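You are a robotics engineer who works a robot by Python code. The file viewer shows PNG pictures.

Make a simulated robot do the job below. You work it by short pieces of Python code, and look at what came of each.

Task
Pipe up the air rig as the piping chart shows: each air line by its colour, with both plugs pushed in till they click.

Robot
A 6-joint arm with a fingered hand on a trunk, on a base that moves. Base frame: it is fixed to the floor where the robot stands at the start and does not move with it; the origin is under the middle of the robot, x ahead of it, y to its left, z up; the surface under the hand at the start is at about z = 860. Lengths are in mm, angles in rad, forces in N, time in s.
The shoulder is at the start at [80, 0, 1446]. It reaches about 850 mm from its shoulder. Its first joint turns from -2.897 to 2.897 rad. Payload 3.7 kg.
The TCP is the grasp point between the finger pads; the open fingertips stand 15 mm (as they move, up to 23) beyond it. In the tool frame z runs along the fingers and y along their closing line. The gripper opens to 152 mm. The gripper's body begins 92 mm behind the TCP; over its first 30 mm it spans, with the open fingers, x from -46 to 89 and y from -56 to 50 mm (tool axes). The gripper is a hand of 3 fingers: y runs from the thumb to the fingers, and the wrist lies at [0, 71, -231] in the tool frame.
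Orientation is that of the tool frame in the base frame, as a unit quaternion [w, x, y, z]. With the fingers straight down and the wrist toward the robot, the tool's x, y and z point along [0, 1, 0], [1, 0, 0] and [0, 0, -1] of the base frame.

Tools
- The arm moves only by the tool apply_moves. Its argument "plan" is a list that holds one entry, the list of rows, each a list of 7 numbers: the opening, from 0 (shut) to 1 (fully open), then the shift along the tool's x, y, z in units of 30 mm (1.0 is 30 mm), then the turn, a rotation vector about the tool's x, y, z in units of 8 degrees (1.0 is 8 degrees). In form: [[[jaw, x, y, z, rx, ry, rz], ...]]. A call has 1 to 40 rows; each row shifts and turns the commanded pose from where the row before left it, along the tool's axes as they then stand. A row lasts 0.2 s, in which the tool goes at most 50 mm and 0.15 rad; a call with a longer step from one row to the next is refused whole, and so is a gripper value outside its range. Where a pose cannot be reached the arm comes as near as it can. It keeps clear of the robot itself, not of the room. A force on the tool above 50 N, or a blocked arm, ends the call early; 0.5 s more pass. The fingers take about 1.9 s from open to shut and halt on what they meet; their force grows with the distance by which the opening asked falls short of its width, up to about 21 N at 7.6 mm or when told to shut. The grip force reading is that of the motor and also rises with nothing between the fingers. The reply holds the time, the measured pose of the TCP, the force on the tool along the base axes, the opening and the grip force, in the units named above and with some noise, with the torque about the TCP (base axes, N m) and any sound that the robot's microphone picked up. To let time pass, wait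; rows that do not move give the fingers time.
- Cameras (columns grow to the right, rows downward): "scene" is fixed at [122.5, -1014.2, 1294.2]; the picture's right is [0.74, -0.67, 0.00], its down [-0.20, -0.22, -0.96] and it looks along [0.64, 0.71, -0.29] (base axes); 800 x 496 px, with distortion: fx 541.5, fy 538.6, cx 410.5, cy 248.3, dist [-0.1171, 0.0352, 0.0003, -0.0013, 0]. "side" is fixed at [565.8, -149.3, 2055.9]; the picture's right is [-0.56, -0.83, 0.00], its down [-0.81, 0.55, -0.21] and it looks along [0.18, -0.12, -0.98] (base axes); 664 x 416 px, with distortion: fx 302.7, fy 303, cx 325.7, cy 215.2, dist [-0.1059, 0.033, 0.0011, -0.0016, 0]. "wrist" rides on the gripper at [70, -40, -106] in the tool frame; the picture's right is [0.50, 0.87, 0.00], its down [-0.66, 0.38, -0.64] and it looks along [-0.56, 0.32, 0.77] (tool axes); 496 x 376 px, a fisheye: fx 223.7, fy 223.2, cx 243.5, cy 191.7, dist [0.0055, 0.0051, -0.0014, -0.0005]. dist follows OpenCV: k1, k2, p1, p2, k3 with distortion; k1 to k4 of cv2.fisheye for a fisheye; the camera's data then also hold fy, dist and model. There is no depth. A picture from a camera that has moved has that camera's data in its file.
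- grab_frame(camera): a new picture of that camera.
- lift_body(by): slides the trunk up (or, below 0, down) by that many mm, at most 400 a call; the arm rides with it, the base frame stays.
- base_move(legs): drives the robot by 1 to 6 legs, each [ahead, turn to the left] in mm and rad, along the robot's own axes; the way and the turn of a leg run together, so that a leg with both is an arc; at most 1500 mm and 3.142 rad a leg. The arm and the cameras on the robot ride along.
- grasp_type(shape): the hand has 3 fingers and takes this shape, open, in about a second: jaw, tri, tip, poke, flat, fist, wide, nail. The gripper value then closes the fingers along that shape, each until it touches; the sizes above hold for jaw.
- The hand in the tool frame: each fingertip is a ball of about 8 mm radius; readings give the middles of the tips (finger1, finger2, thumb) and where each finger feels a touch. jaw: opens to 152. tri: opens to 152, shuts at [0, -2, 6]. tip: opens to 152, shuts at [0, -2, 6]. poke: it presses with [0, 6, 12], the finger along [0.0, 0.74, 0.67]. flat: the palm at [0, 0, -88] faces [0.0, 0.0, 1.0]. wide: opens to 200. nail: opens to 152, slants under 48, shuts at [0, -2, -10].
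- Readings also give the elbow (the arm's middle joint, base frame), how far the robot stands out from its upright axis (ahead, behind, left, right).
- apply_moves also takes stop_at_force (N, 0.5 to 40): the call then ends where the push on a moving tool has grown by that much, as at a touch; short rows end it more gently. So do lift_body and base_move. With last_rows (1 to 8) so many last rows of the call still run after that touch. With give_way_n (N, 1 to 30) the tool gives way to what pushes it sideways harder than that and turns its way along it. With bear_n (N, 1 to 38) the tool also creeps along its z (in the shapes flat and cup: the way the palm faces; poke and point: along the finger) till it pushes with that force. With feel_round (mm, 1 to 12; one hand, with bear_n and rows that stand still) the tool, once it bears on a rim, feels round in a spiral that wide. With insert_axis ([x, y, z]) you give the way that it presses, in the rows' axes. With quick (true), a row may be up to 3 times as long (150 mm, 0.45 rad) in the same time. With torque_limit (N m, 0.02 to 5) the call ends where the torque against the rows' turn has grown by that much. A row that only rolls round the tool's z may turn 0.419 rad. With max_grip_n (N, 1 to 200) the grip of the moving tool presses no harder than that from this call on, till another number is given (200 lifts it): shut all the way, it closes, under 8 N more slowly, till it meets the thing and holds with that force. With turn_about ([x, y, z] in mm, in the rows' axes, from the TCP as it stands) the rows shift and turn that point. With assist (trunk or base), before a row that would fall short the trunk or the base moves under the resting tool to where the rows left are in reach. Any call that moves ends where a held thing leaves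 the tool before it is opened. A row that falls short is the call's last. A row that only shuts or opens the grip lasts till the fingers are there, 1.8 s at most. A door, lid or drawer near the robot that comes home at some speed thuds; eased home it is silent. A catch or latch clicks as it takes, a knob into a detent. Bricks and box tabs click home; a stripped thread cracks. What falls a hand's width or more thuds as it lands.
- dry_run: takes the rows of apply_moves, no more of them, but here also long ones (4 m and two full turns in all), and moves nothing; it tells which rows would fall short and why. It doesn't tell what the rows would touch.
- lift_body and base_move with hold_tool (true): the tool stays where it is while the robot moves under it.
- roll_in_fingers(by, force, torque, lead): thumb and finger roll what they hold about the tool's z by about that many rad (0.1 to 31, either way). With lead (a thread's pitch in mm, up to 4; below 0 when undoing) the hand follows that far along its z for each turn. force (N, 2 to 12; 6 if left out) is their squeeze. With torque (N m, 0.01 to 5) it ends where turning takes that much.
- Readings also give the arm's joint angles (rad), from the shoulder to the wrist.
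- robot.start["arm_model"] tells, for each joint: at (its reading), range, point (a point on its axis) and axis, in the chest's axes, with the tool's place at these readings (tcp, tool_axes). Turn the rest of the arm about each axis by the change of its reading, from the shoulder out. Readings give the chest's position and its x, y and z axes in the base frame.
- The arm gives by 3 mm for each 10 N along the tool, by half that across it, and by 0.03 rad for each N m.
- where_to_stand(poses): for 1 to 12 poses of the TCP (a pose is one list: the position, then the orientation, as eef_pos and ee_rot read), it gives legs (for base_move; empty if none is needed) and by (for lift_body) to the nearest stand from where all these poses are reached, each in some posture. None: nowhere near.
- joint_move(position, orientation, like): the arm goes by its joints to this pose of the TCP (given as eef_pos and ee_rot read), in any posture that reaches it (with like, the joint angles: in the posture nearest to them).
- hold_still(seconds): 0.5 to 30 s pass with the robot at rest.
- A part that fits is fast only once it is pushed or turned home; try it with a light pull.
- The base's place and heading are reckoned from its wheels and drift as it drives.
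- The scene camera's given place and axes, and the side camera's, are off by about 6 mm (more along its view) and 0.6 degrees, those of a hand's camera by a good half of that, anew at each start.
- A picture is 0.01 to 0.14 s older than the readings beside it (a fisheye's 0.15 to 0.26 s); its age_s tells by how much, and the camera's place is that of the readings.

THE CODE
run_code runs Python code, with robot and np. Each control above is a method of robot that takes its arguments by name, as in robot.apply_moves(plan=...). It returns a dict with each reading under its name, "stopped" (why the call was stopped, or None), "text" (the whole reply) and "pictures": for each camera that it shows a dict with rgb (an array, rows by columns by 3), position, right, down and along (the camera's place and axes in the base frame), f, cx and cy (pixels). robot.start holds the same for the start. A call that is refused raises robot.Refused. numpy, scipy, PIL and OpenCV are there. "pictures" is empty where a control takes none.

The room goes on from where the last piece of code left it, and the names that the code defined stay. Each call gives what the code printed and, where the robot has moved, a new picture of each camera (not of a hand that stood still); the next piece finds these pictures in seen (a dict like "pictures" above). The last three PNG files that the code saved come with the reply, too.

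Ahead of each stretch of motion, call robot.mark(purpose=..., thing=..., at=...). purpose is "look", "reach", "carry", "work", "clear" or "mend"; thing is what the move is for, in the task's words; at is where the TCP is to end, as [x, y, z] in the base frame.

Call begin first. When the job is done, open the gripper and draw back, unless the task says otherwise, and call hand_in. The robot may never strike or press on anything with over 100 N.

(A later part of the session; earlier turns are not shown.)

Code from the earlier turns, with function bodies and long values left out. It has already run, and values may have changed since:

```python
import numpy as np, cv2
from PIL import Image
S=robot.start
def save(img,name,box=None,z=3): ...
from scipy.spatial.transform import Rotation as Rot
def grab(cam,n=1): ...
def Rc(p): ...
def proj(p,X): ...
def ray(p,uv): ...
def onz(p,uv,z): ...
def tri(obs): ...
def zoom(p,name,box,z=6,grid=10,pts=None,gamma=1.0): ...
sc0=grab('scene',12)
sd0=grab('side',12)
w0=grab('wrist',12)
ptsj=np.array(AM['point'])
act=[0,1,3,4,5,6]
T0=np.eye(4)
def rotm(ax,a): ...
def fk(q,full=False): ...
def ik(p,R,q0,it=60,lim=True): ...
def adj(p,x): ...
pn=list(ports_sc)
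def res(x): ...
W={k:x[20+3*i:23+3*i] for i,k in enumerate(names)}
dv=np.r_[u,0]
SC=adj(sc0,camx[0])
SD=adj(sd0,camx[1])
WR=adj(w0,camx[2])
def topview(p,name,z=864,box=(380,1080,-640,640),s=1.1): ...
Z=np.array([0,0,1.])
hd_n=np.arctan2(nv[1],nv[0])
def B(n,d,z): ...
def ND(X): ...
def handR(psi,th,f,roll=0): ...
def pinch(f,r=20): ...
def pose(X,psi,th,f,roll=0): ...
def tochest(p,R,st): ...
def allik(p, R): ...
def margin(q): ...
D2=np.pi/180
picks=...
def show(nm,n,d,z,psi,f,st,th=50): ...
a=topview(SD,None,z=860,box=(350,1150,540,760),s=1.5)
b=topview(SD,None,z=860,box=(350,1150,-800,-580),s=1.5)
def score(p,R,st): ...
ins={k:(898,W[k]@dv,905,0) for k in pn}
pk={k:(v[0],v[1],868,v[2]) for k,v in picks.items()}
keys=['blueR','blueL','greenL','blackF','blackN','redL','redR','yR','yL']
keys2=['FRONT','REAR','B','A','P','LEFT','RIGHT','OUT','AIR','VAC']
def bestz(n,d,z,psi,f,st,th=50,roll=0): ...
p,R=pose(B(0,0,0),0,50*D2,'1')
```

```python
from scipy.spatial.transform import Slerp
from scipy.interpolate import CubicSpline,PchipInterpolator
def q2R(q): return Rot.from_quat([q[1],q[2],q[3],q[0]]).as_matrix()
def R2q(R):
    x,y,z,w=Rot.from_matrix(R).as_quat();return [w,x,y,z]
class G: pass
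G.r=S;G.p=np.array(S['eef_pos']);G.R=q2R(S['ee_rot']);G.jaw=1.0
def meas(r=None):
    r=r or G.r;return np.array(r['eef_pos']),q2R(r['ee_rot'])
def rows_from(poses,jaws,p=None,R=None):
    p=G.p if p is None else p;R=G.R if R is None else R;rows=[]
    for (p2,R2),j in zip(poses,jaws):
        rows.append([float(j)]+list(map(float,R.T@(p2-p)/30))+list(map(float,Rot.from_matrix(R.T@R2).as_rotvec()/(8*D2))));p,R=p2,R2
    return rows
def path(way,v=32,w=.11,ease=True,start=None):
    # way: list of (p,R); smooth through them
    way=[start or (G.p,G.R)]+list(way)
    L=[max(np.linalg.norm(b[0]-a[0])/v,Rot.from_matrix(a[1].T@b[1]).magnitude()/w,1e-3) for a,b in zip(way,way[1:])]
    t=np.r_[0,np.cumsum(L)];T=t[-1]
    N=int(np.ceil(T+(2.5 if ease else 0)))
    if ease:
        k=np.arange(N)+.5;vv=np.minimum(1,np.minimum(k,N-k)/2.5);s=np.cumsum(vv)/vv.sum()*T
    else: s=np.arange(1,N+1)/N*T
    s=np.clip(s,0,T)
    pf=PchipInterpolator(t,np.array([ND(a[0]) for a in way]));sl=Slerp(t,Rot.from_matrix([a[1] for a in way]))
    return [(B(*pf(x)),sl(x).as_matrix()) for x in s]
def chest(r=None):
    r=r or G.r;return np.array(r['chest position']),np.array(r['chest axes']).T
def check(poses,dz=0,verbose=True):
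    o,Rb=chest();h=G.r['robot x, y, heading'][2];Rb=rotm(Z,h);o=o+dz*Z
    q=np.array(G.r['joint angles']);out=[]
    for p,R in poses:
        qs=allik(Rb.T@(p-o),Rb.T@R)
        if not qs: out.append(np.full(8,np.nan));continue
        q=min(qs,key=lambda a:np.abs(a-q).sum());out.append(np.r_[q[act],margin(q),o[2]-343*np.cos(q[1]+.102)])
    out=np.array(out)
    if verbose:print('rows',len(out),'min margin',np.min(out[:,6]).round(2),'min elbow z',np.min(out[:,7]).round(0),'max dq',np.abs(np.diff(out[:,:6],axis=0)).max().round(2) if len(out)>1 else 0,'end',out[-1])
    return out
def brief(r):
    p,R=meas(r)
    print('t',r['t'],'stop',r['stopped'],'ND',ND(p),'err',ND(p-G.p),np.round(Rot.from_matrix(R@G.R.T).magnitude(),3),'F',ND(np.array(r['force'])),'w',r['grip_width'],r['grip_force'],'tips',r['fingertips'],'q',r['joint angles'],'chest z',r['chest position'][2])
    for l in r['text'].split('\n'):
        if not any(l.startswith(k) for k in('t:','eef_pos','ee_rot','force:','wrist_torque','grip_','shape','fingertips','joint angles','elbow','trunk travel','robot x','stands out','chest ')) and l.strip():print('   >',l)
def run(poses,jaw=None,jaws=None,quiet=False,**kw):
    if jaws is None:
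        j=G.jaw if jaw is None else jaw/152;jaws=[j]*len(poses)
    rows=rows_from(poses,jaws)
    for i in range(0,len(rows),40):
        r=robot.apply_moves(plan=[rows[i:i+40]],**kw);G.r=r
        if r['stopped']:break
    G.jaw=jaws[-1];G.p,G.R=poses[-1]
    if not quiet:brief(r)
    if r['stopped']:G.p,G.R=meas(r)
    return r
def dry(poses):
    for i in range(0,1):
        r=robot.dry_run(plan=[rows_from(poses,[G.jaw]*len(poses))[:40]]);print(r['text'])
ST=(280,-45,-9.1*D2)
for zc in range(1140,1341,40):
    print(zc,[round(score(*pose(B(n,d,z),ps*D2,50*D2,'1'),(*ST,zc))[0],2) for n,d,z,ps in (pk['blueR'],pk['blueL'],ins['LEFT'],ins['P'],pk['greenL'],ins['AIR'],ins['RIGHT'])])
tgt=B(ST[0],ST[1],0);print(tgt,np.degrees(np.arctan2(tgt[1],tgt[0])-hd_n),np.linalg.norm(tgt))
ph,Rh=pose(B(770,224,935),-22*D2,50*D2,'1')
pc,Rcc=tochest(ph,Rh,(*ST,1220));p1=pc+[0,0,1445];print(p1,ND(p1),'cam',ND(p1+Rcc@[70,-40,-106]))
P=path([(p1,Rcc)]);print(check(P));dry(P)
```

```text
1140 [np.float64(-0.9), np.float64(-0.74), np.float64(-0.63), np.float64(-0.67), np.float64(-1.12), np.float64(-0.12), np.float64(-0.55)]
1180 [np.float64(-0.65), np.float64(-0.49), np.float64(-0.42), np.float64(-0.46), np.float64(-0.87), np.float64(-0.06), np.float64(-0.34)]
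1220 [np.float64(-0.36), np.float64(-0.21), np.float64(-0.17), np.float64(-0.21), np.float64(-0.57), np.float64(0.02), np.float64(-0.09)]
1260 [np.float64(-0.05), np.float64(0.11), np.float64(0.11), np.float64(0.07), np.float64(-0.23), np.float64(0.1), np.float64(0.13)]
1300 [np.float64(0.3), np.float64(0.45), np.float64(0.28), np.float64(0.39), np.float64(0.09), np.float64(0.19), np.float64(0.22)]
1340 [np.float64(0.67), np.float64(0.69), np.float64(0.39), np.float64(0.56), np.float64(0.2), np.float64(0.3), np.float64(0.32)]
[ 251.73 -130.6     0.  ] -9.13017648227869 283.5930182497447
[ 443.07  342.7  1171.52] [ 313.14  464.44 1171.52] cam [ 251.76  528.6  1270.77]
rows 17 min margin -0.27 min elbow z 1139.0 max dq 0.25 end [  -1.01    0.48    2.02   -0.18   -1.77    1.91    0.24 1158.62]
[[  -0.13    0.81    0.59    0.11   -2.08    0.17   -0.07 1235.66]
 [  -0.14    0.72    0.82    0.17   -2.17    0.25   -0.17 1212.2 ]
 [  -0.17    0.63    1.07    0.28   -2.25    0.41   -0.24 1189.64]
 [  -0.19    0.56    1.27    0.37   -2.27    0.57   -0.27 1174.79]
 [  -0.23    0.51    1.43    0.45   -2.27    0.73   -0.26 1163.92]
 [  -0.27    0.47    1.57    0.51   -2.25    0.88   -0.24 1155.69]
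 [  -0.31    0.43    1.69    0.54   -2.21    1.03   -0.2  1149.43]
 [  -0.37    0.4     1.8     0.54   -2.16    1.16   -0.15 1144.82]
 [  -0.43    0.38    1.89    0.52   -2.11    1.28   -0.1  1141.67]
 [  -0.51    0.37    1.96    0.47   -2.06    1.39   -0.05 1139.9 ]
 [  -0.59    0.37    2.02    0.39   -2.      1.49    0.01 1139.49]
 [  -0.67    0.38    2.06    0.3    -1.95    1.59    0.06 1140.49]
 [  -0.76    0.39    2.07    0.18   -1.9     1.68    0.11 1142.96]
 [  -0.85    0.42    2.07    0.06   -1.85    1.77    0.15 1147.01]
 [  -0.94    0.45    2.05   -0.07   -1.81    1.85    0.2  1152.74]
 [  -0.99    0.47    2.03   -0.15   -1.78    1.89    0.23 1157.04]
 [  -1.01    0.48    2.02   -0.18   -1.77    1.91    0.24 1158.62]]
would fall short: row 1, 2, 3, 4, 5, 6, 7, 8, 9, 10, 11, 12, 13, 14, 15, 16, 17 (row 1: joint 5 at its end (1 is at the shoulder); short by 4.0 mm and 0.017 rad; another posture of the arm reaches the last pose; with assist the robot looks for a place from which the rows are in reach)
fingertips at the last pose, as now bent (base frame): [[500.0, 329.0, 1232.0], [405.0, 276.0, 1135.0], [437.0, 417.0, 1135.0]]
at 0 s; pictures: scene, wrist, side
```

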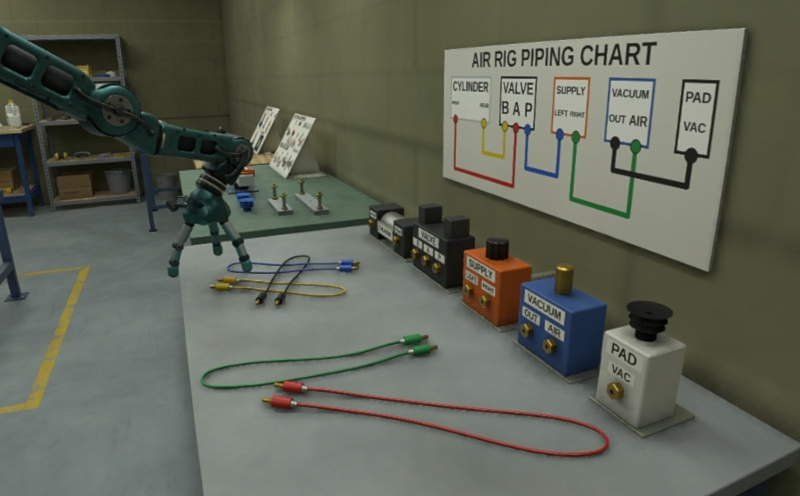

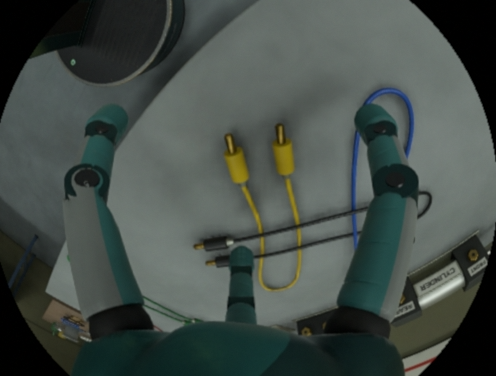

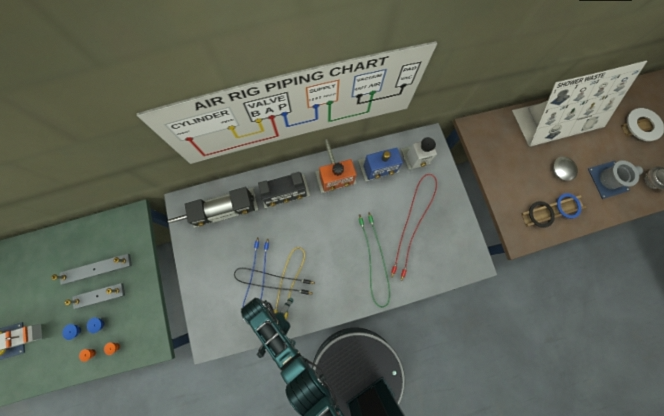

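```python
for zc in range(1320,1481,25):
    print(zc,[float(round(score(*pose(B(n,d,z),ps*D2,50*D2,'1'),(*ST,zc))[0],2)) for n,d,z,ps in (pk['blueR'],pk['blueL'],ins['LEFT'],ins['P'],pk['greenL'],ins['AIR'],ins['RIGHT'],pk['blackF'],pk['blackN'],ins['OUT'],pk['redL'],ins['A'],pk['yR'],pk['yL'],ins['B'],ins['REAR'])])
def cframe():
    o,_=chest();return o,rotm(Z,G.r['robot x, y, heading'][2])
def qof(p,R,near=None):
    o,Rb=cframe();near=np.array(G.r['joint angles']) if near is None else near
    qs=allik(Rb.T@(p-o),Rb.T@R);return min(qs,key=lambda a:np.abs(a-near).sum()+(10 if margin(a)<-.02 else 0))
def jway(p,R,n=6,start=None):
    o,Rb=cframe();s=start or (G.p,G.R);qa=qof(*s);qb=qof(p,R,qa);out=[]
    for t in np.arange(1,n)/n:
        pp,RR=fk(qa+(qb-qa)*t);out.append((o+Rb@pp,Rb@RR))
    return out+[(p,R)]
ph,Rh=pose(B(762,227,930),-22*D2,50*D2,'1')
pc,Rcc=tochest(ph,Rh,(*ST,1370));p1=pc+[0,0,1445];print(p1,ND(p1),'cam',ND(p1+Rcc@[70,-40,-106]))
P=path(jway(p1,Rcc));check(P);print(np.array([ND(p) for p,R in P]));dry(P)
```

```text
1320 [0.48, 0.63, 0.33, 0.5, 0.15, 0.24, 0.27, -0.05, -0.12, 0.21, -0.23, 0.57, -0.6, -0.52, 0.65, 0.61]
1345 [0.72, 0.68, 0.4, 0.57, 0.21, 0.31, 0.34, 0.02, -0.05, 0.28, -0.16, 0.65, -0.51, -0.44, 0.72, 0.56]
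1370 [0.74, 0.61, 0.47, 0.65, 0.28, 0.22, 0.4, 0.09, 0.02, 0.35, -0.09, 0.73, -0.42, -0.34, 0.7, 0.5]
1395 [0.67, 0.54, 0.54, 0.73, 0.35, 0.08, 0.47, 0.16, 0.09, 0.37, -0.01, 0.7, -0.33, -0.25, 0.64, 0.42]
1420 [0.59, 0.46, 0.61, 0.66, 0.42, -9.0, 0.55, 0.25, 0.17, 0.27, 0.08, 0.63, -0.23, -0.14, 0.57, 0.34]
1445 [0.51, 0.35, 0.56, 0.59, 0.49, -9.0, 0.49, 0.34, 0.26, 0.13, 0.18, 0.56, -0.12, -0.01, 0.49, 0.22]
1470 [0.4, 0.22, 0.47, 0.51, 0.57, -9.0, 0.4, 0.23, 0.27, -9.0, 0.21, 0.47, -0.0, 0.1, 0.4, -9.0]
[ 434.7   344.4  1016.52] [ 304.66  463.42 1016.52] cam [ 243.27  527.58 1115.77]
Traceback (most recent call last):
  File "code13", line 16, in <module>
    P=path(jway(p1,Rcc));check(P);print(np.array([ND(p) for p,R in P]));dry(P)
           ~~~~^^^^^^^^
  File "code13", line 10, in jway
    o,Rb=cframe();s=start or (G.p,G.R);qa=qof(*s);qb=qof(p,R,qa);out=[]
                                          ~~~^^^^
  File "code13", line 8, in qof
    qs=allik(Rb.T@(p-o),Rb.T@R);return min(qs,key=lambda a:np.abs(a-near).sum()+(10 if margin(a)<-.02 else 0))
                                       ~~~^^^^^^^^^^^^^^^^^^^^^^^^^^^^^^^^^^^^^^^^^^^^^^^^^^^^^^^^^^^^^^^^^^^^
ValueError: min() iterable argument is empty
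at 0 s; pictures: none, as the robot has not moved
```

```python
import inspect
def allik(p,R):
    w=p+R@(T0[:3,:3].T@(ptsj[5]-T0[:3,3]))
    v=w-np.array([79.9,0,0]);D=np.linalg.norm(v)
    if D>607: return []
    q1=-np.arctan2(v[1],v[0]);L1=343.1;L2=264.25
    c=(D*D-L1*L1-L2*L2)/(2*L1*L2)
    if c<-1:return []
    e=np.arccos(np.clip(c,-1,1));q4=e+0.1022+0.1330
    q2=np.arctan2(np.hypot(v[0],v[1]),-v[2])-np.arctan2(L2*np.sin(e),L1+L2*np.cos(e))-0.1022
    q=np.array([q1,q2,0,q4,0,0,0]);_,R0=fk(q)
    M=(R0@R00.T).T@R@R00.T
    a,b,c=Rot.from_matrix(M).as_euler('ZYZ');out=[]
    wr=lambda t:(t+np.pi)%(2*np.pi)-np.pi
    for (A,Bb,C) in((a,b,c),(a+np.pi,-b,c+np.pi)):
        qq=q.copy();qq[4:]=[wr(-A),-Bb,wr(-C)];out.append(qq)
    return out
R00=fk(np.zeros(7))[1]
print(allik(T0[:3,3],T0[:3,:3]))
ph,Rh=pose(B(755,230,935),-22*D2,50*D2,'1')
pc,Rcc=tochest(ph,Rh,(*ST,1445));p1=pc+[0,0,1445];print(p1,ND(p1),'cam',ND(p1+Rcc@[70,-40,-106]))
P=path(jway(p1,Rcc));check(P);print(np.array([ND(p) for p,R in P]))
d=robot.dry_run(plan=[rows_from(P,[1]*len(P))]);print(d['text'])
```

```text
[array([-0.13,  0.87,  0.  ,  0.45,  0.09, -2.01,  0.14]), array([-0.13,  0.87,  0.  ,  0.45, -3.05,  2.01, -3.01])]
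[427.31 346.26 946.52] [297.06 462.86 946.52] cam [ 235.68  527.02 1045.77]
rows 20 min margin -0.01 min elbow z 1118.0 max dq 0.12 end [  -1.05    0.21    1.51   -0.24   -1.01    2.11    0.89 1118.39]
[[486.53 234.34 920.83]
 [490.07 241.86 915.46]
 [494.57 254.96 907.88]
 [496.83 268.71 903.09]
 [496.64 283.22 901.35]
 [495.1  298.66 900.23]
 [492.65 314.37 899.68]
 [488.17 330.03 900.46]
 [479.22 345.88 903.4 ]
 [468.17 361.26 907.01]
 [455.42 375.96 910.73]
 [439.67 390.15 915.12]
 [422.48 403.38 919.58]
 [403.69 415.7  923.97]
 [383.13 427.22 928.45]
 [361.76 437.74 933.05]
 [339.58 447.43 937.76]
 [316.35 456.35 942.58]
 [301.94 461.29 945.53]
 [297.06 462.86 946.52]]
every row is in reach
fingertips at the last pose, as now bent (base frame): [[484.0, 332.0, 1007.0], [389.0, 279.0, 911.0], [422.0, 421.0, 911.0]]
at 0 s; pictures: scene, wrist, side
```

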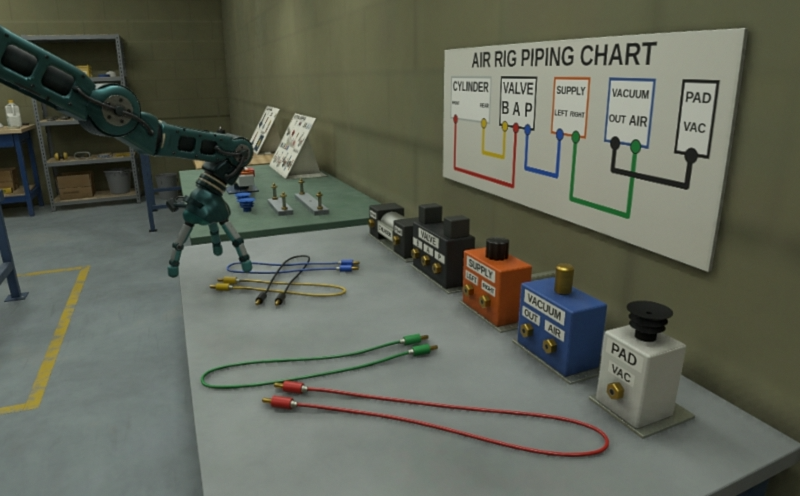

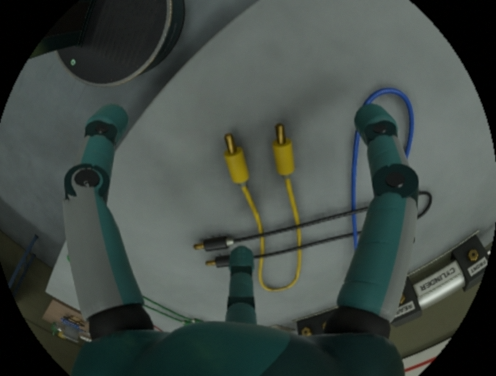

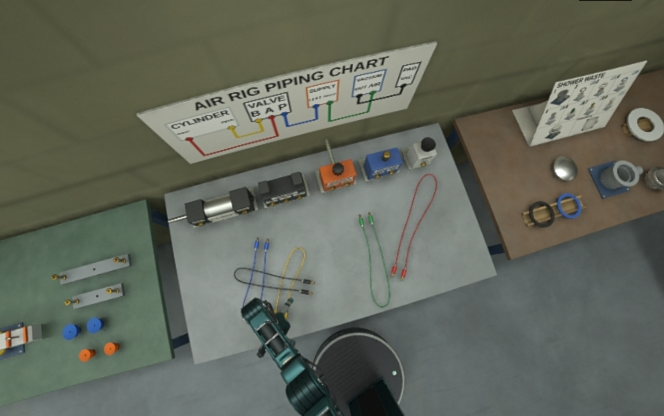

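```python
Wy=jway(p1,Rcc)
Wy=[(np.r_[p[:2],922.7+(p1[2]-922.7)*((i+1)/6)**1.5],R) for i,(p,R) in enumerate(Wy)]
P=path(Wy);o=check(P);print(o[:5])
def tipsat(w):
    r=8+w/2;return np.array([[.866*r,.5*r,6],[-.866*r,.5*r,6],[0,-r,6]])
ws=np.maximum(38,152-14*np.arange(1,len(P)+1))
print([round(min((p+tipsat(min(152,w+25))@R.T)[:,2])) for (p,R),w in zip(P,ws)])
d=robot.dry_run(plan=[rows_from(P,ws/152)]);print(d['text'])
if 'every row' in d['text']:
    robot.mark(purpose='reach',thing='blue air line plug',at=list(map(float,p1)))
    r=run(P,jaws=list(ws/152));print(r['text'])
    w1=grab('wrist',8);sc1=grab('scene',8)
    zoom(w1,'a.png',(0,0,496,376),3,grid=20,gamma=.7)
    u=proj(SC,G.p)[0].astype(int);zoom(sc1,'b.png',(max(0,u[0]-100),u[1]-110,u[0]+50,u[1]+30),8,gamma=.7)
```

```text
rows 20 min margin -0.03 min elbow z 1118.0 max dq 0.12 end [  -1.05    0.21    1.51   -0.24   -1.01    2.11    0.89 1118.39]
[[  -0.13    0.84    0.52    0.09   -2.03    0.16   -0.03 1243.94]
 [  -0.16    0.8     0.61    0.09   -2.04    0.22   -0.03 1233.33]
 [  -0.21    0.76    0.71    0.07   -2.02    0.33   -0.02 1221.44]
 [  -0.26    0.73    0.78    0.05   -1.99    0.44    0.02 1212.95]
 [  -0.31    0.68    0.86    0.03   -1.95    0.54    0.05 1202.85]]
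[915, 912, 906, 902, 900, 898, 898, 900, 900, 899, 900, 901, 903, 906, 909, 913, 918, 923, 926, 928]
every row is in reach
fingertips at the last pose, as now bent (base frame): [[484.0, 332.0, 1007.0], [389.0, 279.0, 910.0], [422.0, 421.0, 911.0]]
t 4.7 stop None ND [297.35 461.   946.5 ] err [ 0.28 -1.86 -0.02] 0.003 F [-0.03  0.09 -0.3 ] w 38.9 0.1 tips [[22.6, 13.9, 5.0], [-24.2, 13.6, 6.3], [-0.2, -27.5, 5.9]] q [-1.047, 0.204, 0.0, 1.511, -0.237, -1.009, 2.101] chest z 1445.0
   > joints allow a turn about the tool's z of: [0.524, -2.793]
t: 4.7
eef_pos: [427.0, 344.4, 946.5]
ee_rot: [0.153, 0.896, 0.135, 0.394]
force: [0.0, 0.1, -0.3]
wrist_torque: [-0.01, 0.02, 0.0]
grip_width: 38.9
grip_force: 0.1
shape: jaw
fingertips: [[22.6, 13.9, 5.0], [-24.2, 13.6, 6.3], [-0.2, -27.5, 5.9]]
joint angles: [-1.047, 0.204, 0.0, 1.511, -0.237, -1.009, 2.101]
elbow: [131.3, 88.5, 1119.4]
joints allow a turn about the tool's z of: [0.524, -2.793]
trunk travel left (down, up): [-806.0, 34.0]
robot x, y, heading: [-1.1, -0.2, 0.002]
stands out: [462.0, 268.0, 452.0, 304.0]
chest position: [0.8, 0.2, 1445.0]
chest axes: [[1.0, 0.0, -0.0001], [0.0, 1.0, 0.0], [0.0001, 0.0, 1.0]]
at 5 s; pictures: scene, wrist, side, a.png, b.png
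```

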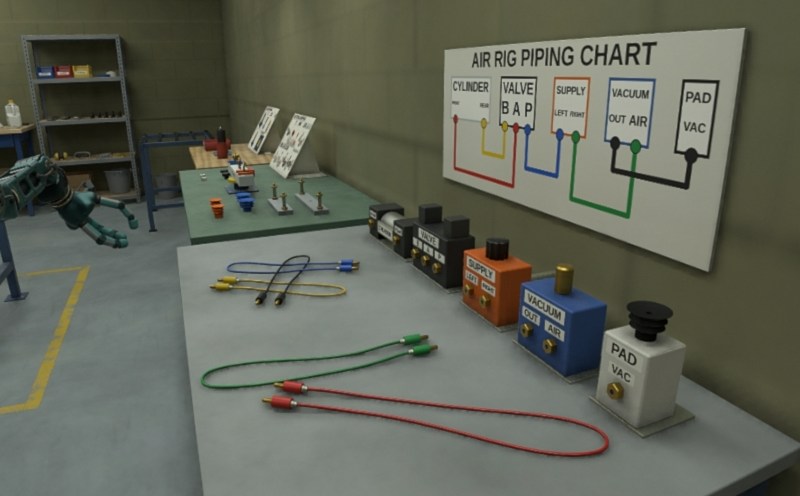

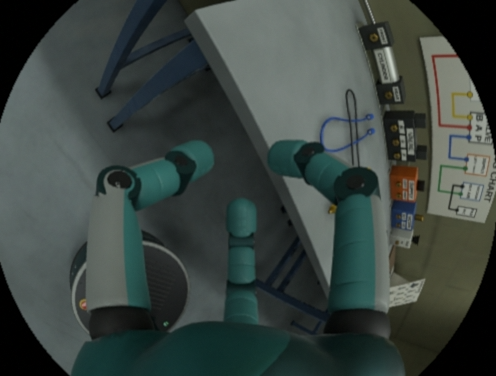

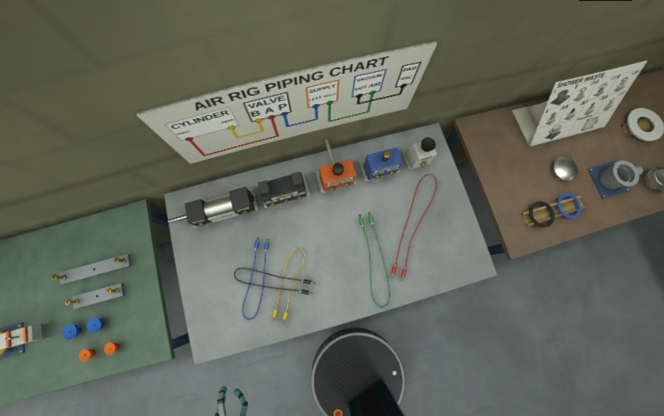

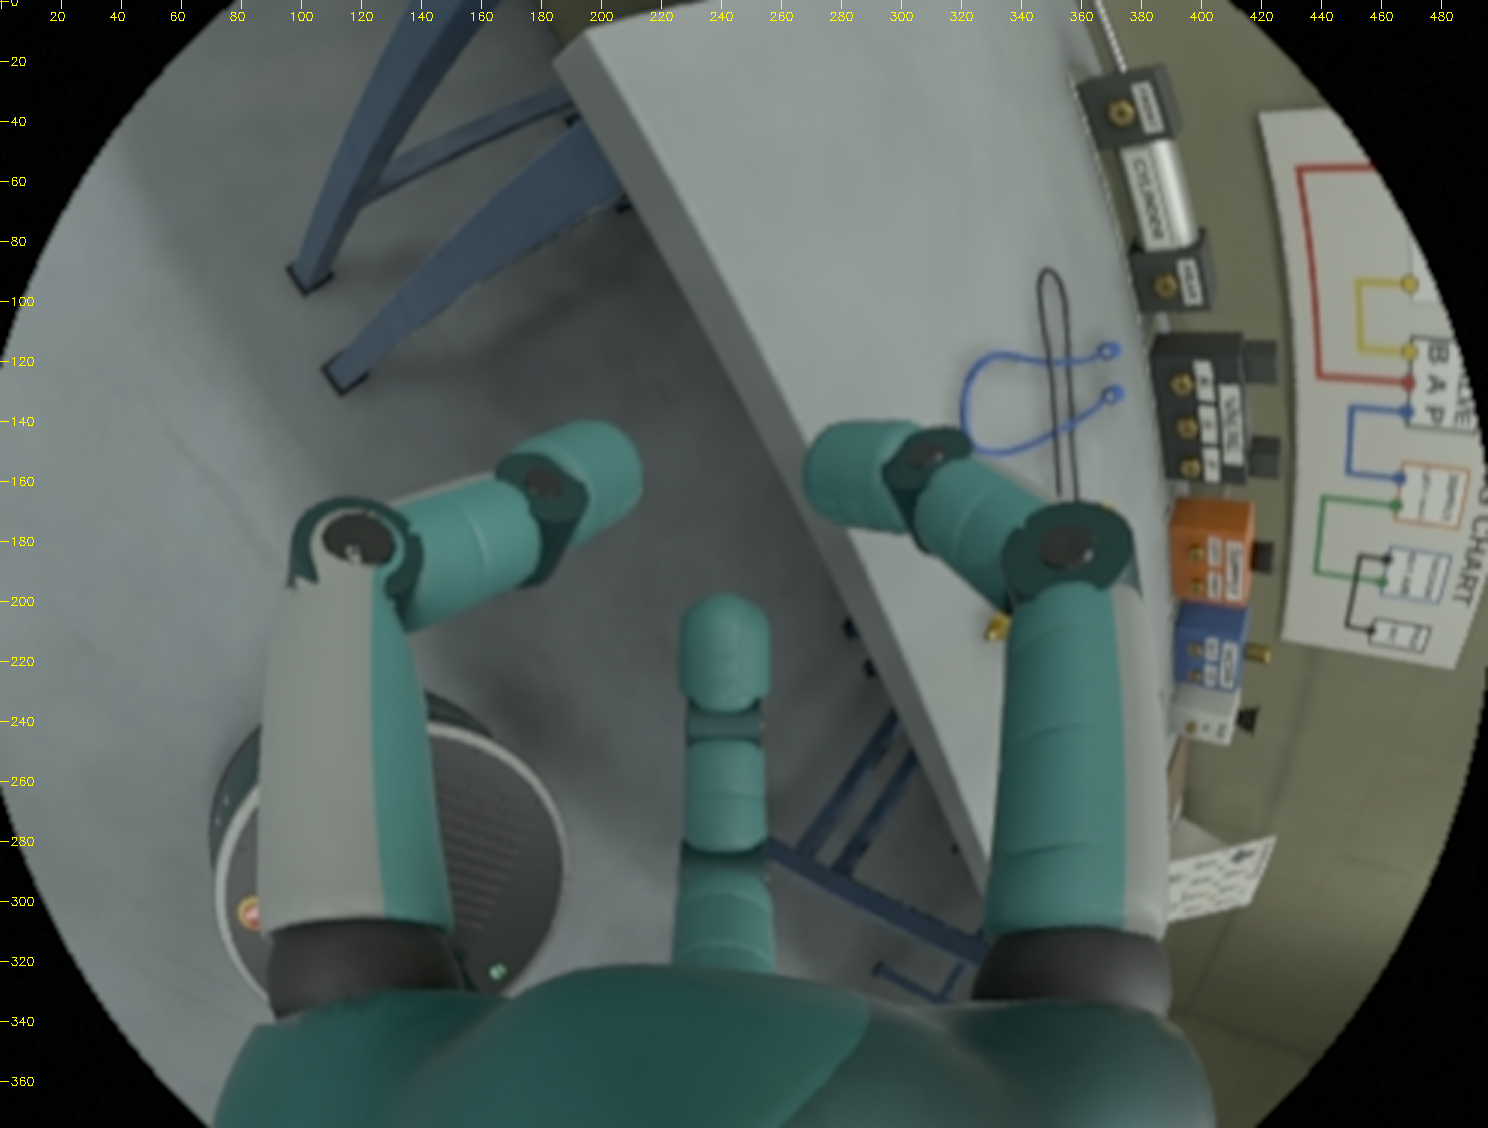

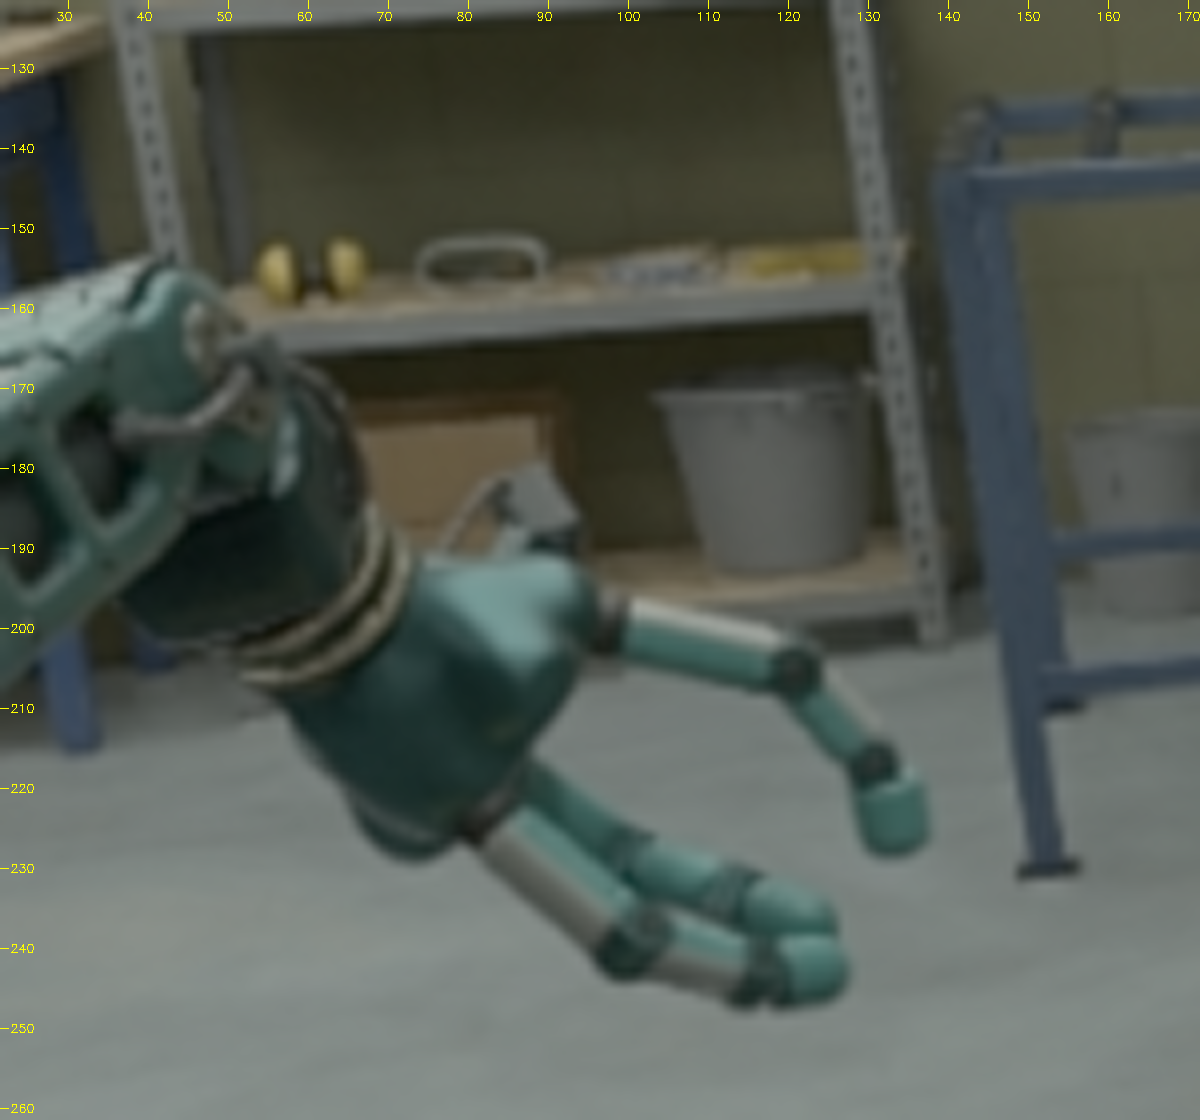

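```python
def toolcam(p,r):
    pp,RR=meas(r);q=dict(p);q['position']=RR.T@(p['position']-pp)
    for k in('right','down','along'):q[k]=RR.T@p[k]
    return q
WT=toolcam(w1,G.r);print(WT['position'],Rc(WT))
print(toolcam(w0,S)['position'],Rc(toolcam(w0,S)))
def onplane(p,uv,nrm,c):
    r=ray(p,uv);return p['position']+r*(c-p['position']@nrm)/(r@nrm)
u1=np.array([.866,.5,0]);v1=np.array([.5,-.866,0]);uT=np.array([0,-1.,0]);vT=np.array([1.,0,0])
for nm,u,v,pts in (('f1',u1,v1,[(356,182),(310,151),(394,179),(379,128.5)]),('th',uT,vT,[(119,179),(180,161),(87,178),(100,128)])):
    for off in (8,10):
        print(nm,off,[(round(X@u,1),round(X[2],1)) for X in [onplane(WT,uv,v,off) for uv in pts]])
SCT=toolcam(SC,G.r)
print('scene f1',[(round(X@u1,1),round(X[2],1)) for X in [onplane(SCT,uv,v1,-o) for uv,o in [((97,199),0),((120.5,204.5),9),((131,216.5),9),((133,228.5),0),((128.3,223),0),((137.7,223),0)]]])
tp=np.array(G.r['fingertips'])
zoom(w1,'a.png',(140,120,350,260),7,gamma=.7,pts=proj(WT,tipsat(38.9)))
zoom(sc1,'b.png',(80,190,145,255),16,gamma=.7,pts=proj(SCT,tipsat(38.9)))
```

```text
[  70.19  -42.48 -105.51] [[ 0.5   0.87  0.  ]
 [-0.66  0.38 -0.64]
 [-0.56  0.32  0.76]]
[  71.1  -40.9 -103.8] [[ 0.5   0.87  0.  ]
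 [-0.66  0.38 -0.64]
 [-0.56  0.32  0.77]]
f1 8 [(np.float64(53.2), np.float64(-42.0)), (np.float64(41.5), np.float64(-8.8)), (np.float64(67.0), np.float64(-48.7)), (np.float64(78.4), np.float64(-15.2))]
f1 10 [(np.float64(52.8), np.float64(-44.0)), (np.float64(41.4), np.float64(-11.9)), (np.float64(66.1), np.float64(-50.5)), (np.float64(77.2), np.float64(-18.0))]
th 8 [(np.float64(60.6), np.float64(-45.0)), (np.float64(41.2), np.float64(-18.4)), (np.float64(71.5), np.float64(-51.2)), (np.float64(83.7), np.float64(-20.1))]
th 10 [(np.float64(60.0), np.float64(-46.9)), (np.float64(41.2), np.float64(-21.2)), (np.float64(70.5), np.float64(-52.9)), (np.float64(82.4), np.float64(-22.8))]
scene f1 [(np.float64(39.5), np.float64(-90.6)), (np.float64(57.4), np.float64(-42.3)), (np.float64(45.2), np.float64(-7.4)), (np.float64(21.0), np.float64(13.6)), (np.float64(27.0), np.float64(-2.6)), (np.float64(38.2), np.float64(15.3))]
at 5 s; pictures: a.png, b.png
```

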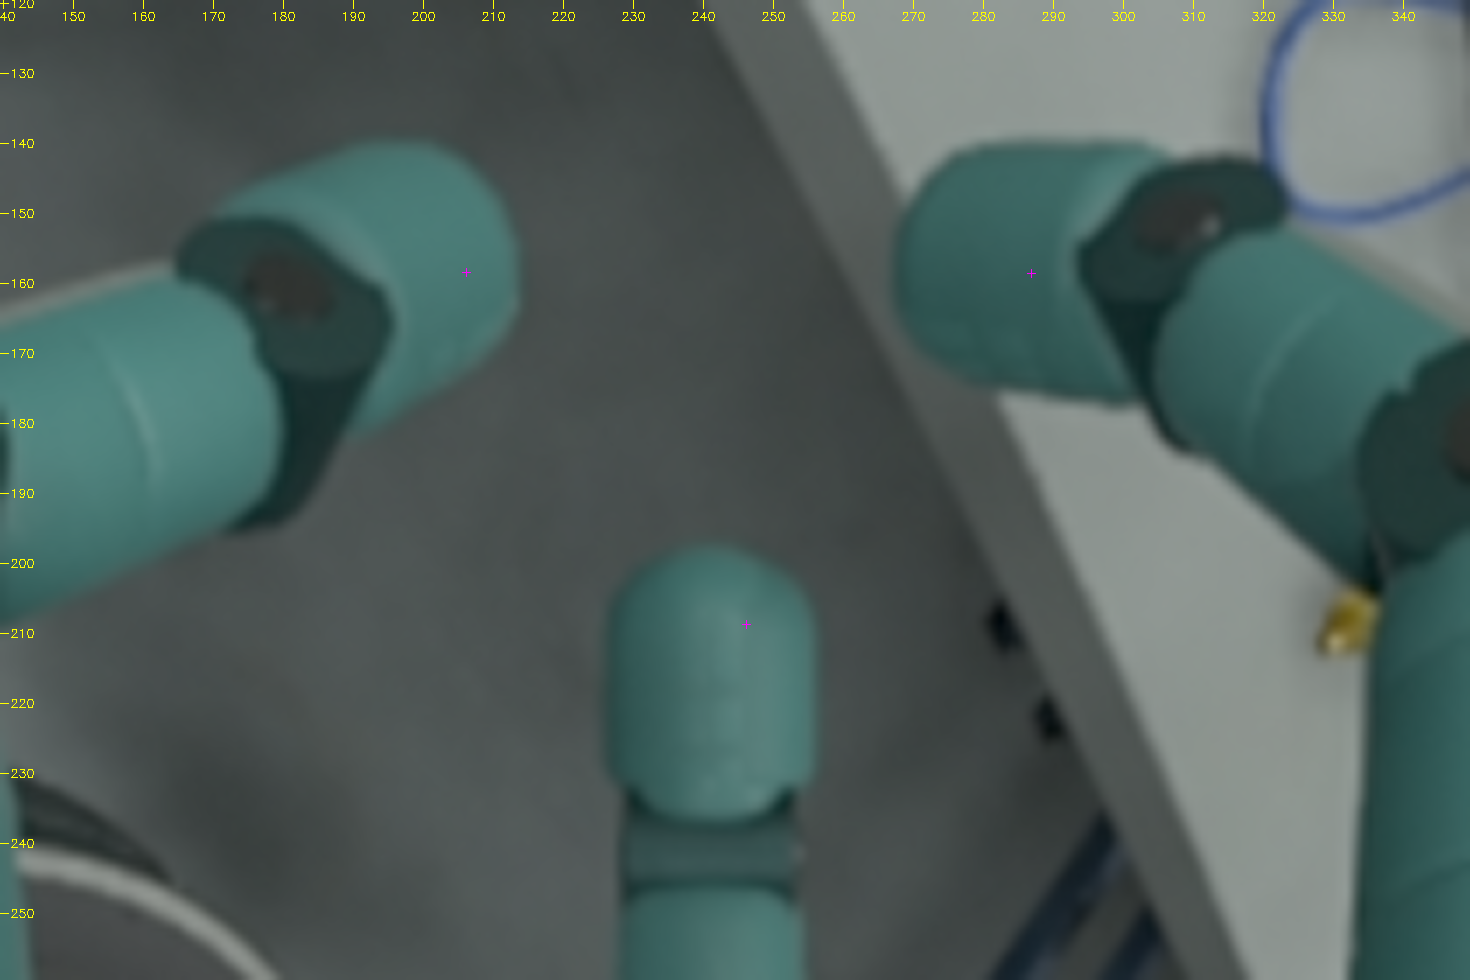

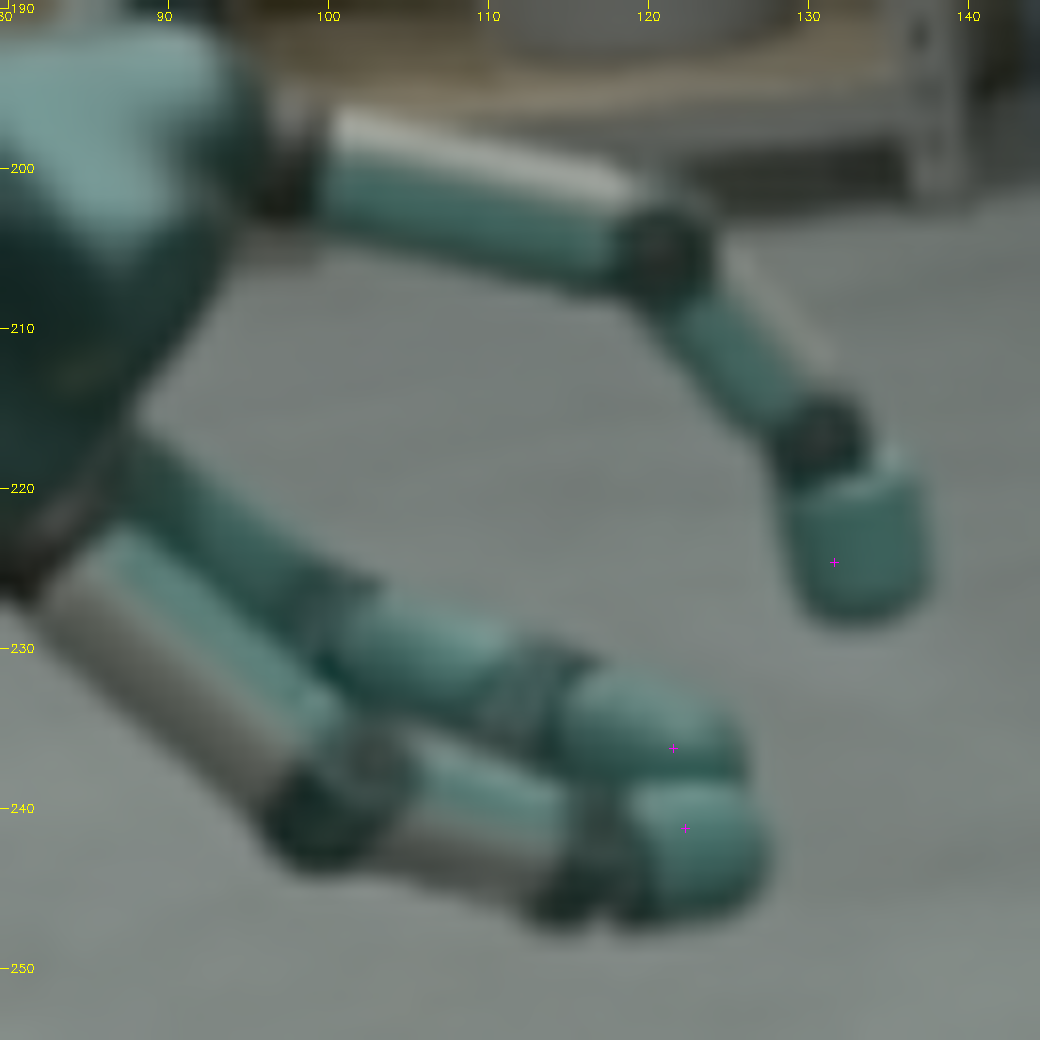

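```python
print([robot.grab_frame(camera='wrist')['pictures']['wrist']['position'] for i in range(4)])
tg=B(280,-45,0);x_,y_,h_=G.r['robot x, y, heading']
turn=np.arctan2(tg[1]-y_,tg[0]-x_)-h_;dist=np.hypot(tg[0]-x_,tg[1]-y_);print(turn,dist)
robot.mark(purpose='reach',thing='blue air line plug',at=list(map(float,ph)))
r=robot.base_move(legs=[[0,float(turn)],[float(dist),0]]);G.r=r;G.p,G.R=meas(r);print(r['text']);print(ND(G.p),ND(ph))
w2=grab('wrist',8);sc2=grab('scene',8);sd2=grab('side',8)
zoom(w2,'a.png',(0,0,496,376),3,grid=20,gamma=.7)
```

```text
[array([ 388.8,  426.5, 1044.8]), array([ 388.8,  426.5, 1044.8]), array([ 388.8,  426.5, 1044.8]), array([ 388.8,  426.5, 1044.8])]
-0.4781614150833406 284.4781611517792
t: 8.5
eef_pos: [789.1, -10.8, 946.3]
ee_rot: [0.239, 0.904, -0.075, 0.348]
force: [0.9, 0.5, -0.3]
wrist_torque: [-0.01, -0.01, 0.0]
grip_width: 38.9
grip_force: 0.1
shape: jaw
fingertips: [[22.6, 13.9, 5.0], [-24.2, 13.6, 6.3], [-0.2, -27.5, 5.9]]
joint angles: [-1.047, 0.202, 0.0, 1.513, -0.237, -1.009, 2.101]
elbow: [410.2, -103.0, 1115.4]
trunk travel left (down, up): [-806.0, 34.0]
robot x, y, heading: [253.0, -123.9, -0.465]
stands out: [463.0, 268.0, 452.0, 304.0]
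chest position: [252.3, -128.4, 1445.9]
chest axes: [[0.8933, -0.4494, -0.0012], [0.4494, 0.8933, -0.0001], [0.0012, -0.0005, 1.0]]
[752.63 237.38 946.3 ] [756.7  229.31 946.52]
at 8 s; pictures: scene, wrist, side, a.png
```

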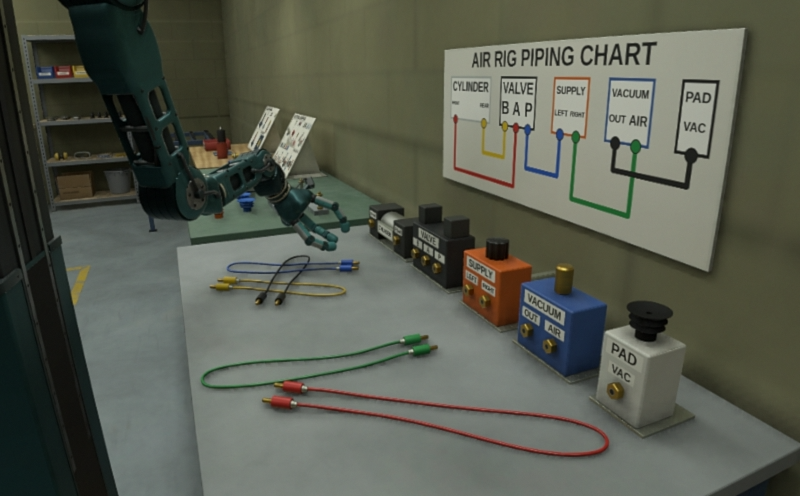

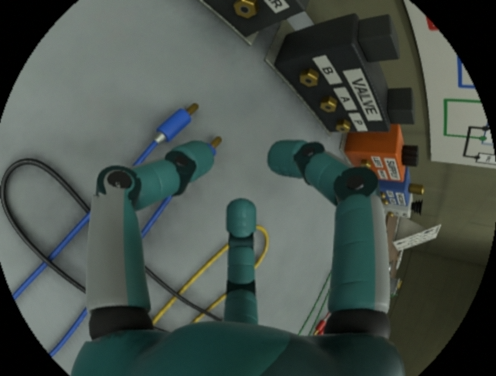

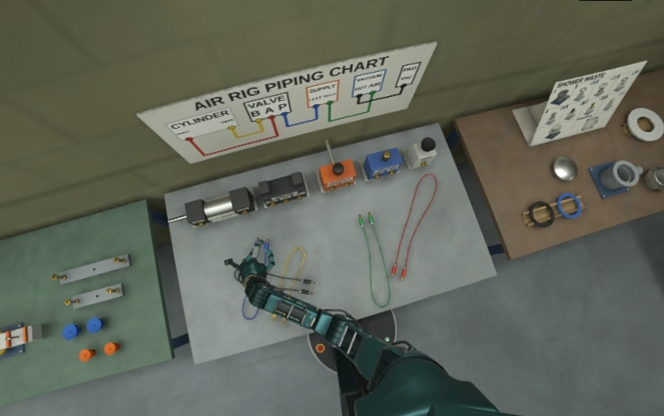

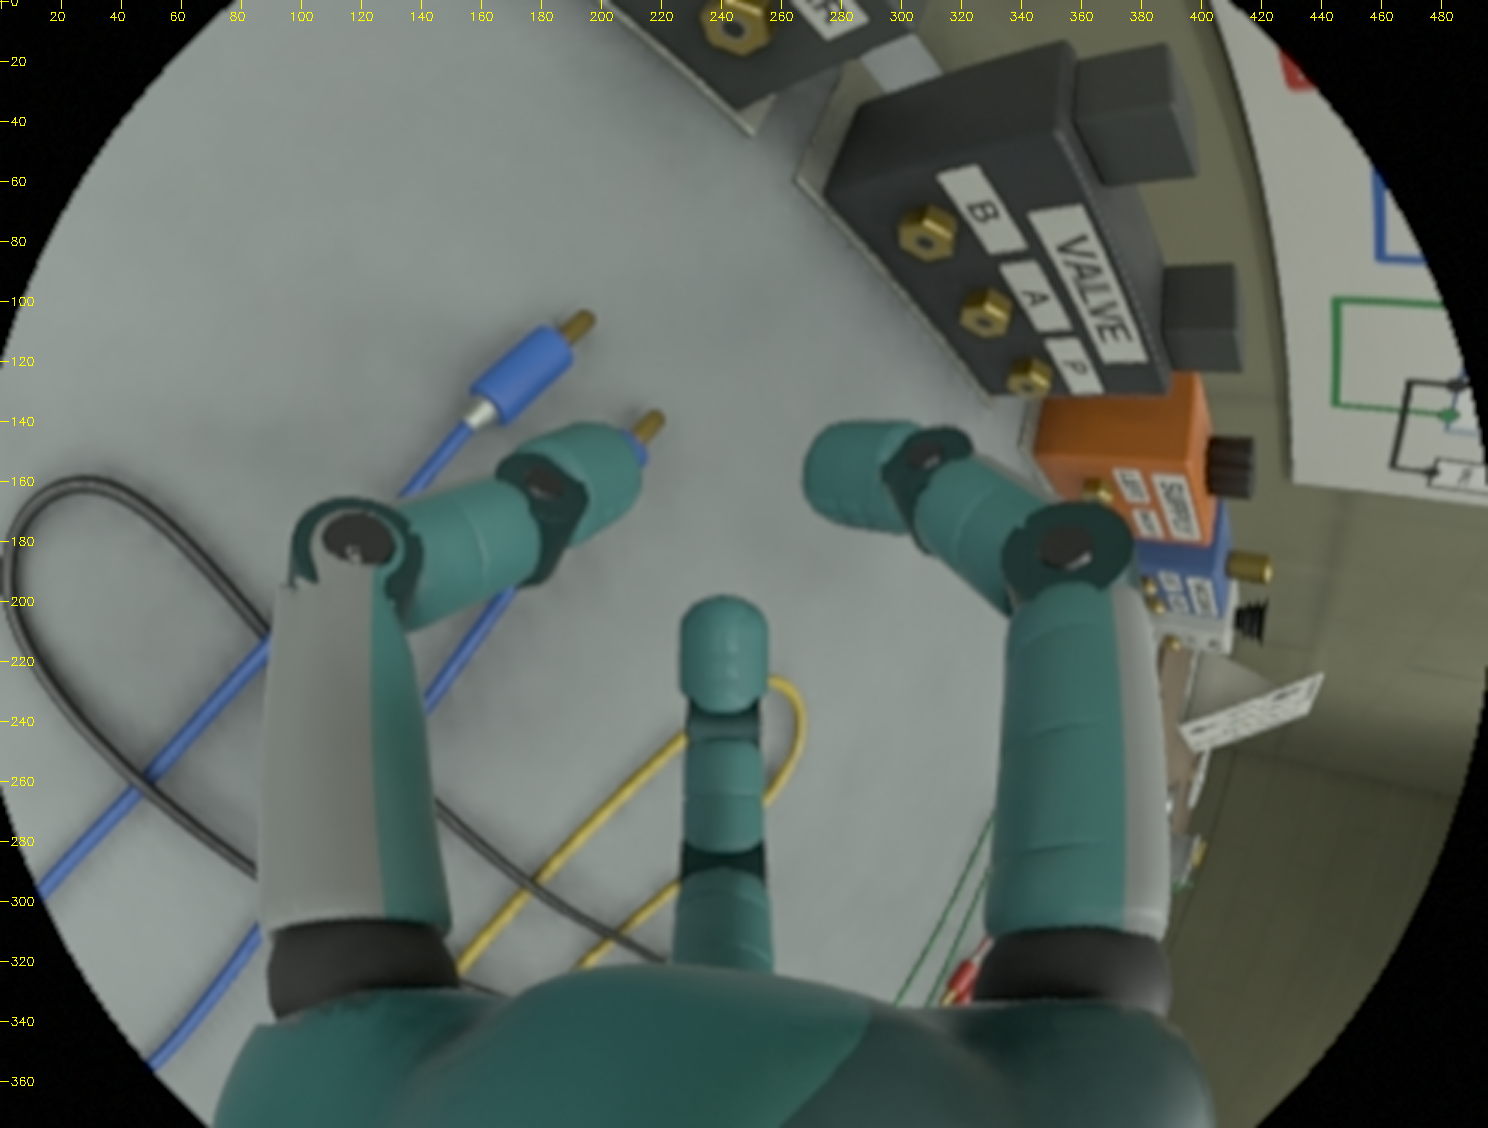

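```python
R2=G.r
a=zoom(w2,None,(290,60,380,175),9,gamma=.7);b=zoom(w2,None,(215,0,275,115),9,gamma=.7)
Image.fromarray(np.hstack([a,b])).save('a.png')
zoom(w2,'b.png',(130,95,230,205),10,gamma=.8)
a=zoom(w1,None,(355,20,415,140),9,gamma=.7);b=zoom(w1,None,(375,130,435,250),9,gamma=.7)
Image.fromarray(np.hstack([a,b])).save('c.png')
print(toolcam(w2,G.r)['position'])
```

```text
[  68.71  -40.31 -105.06]
at 8 s; pictures: a.png, b.png, c.png
```

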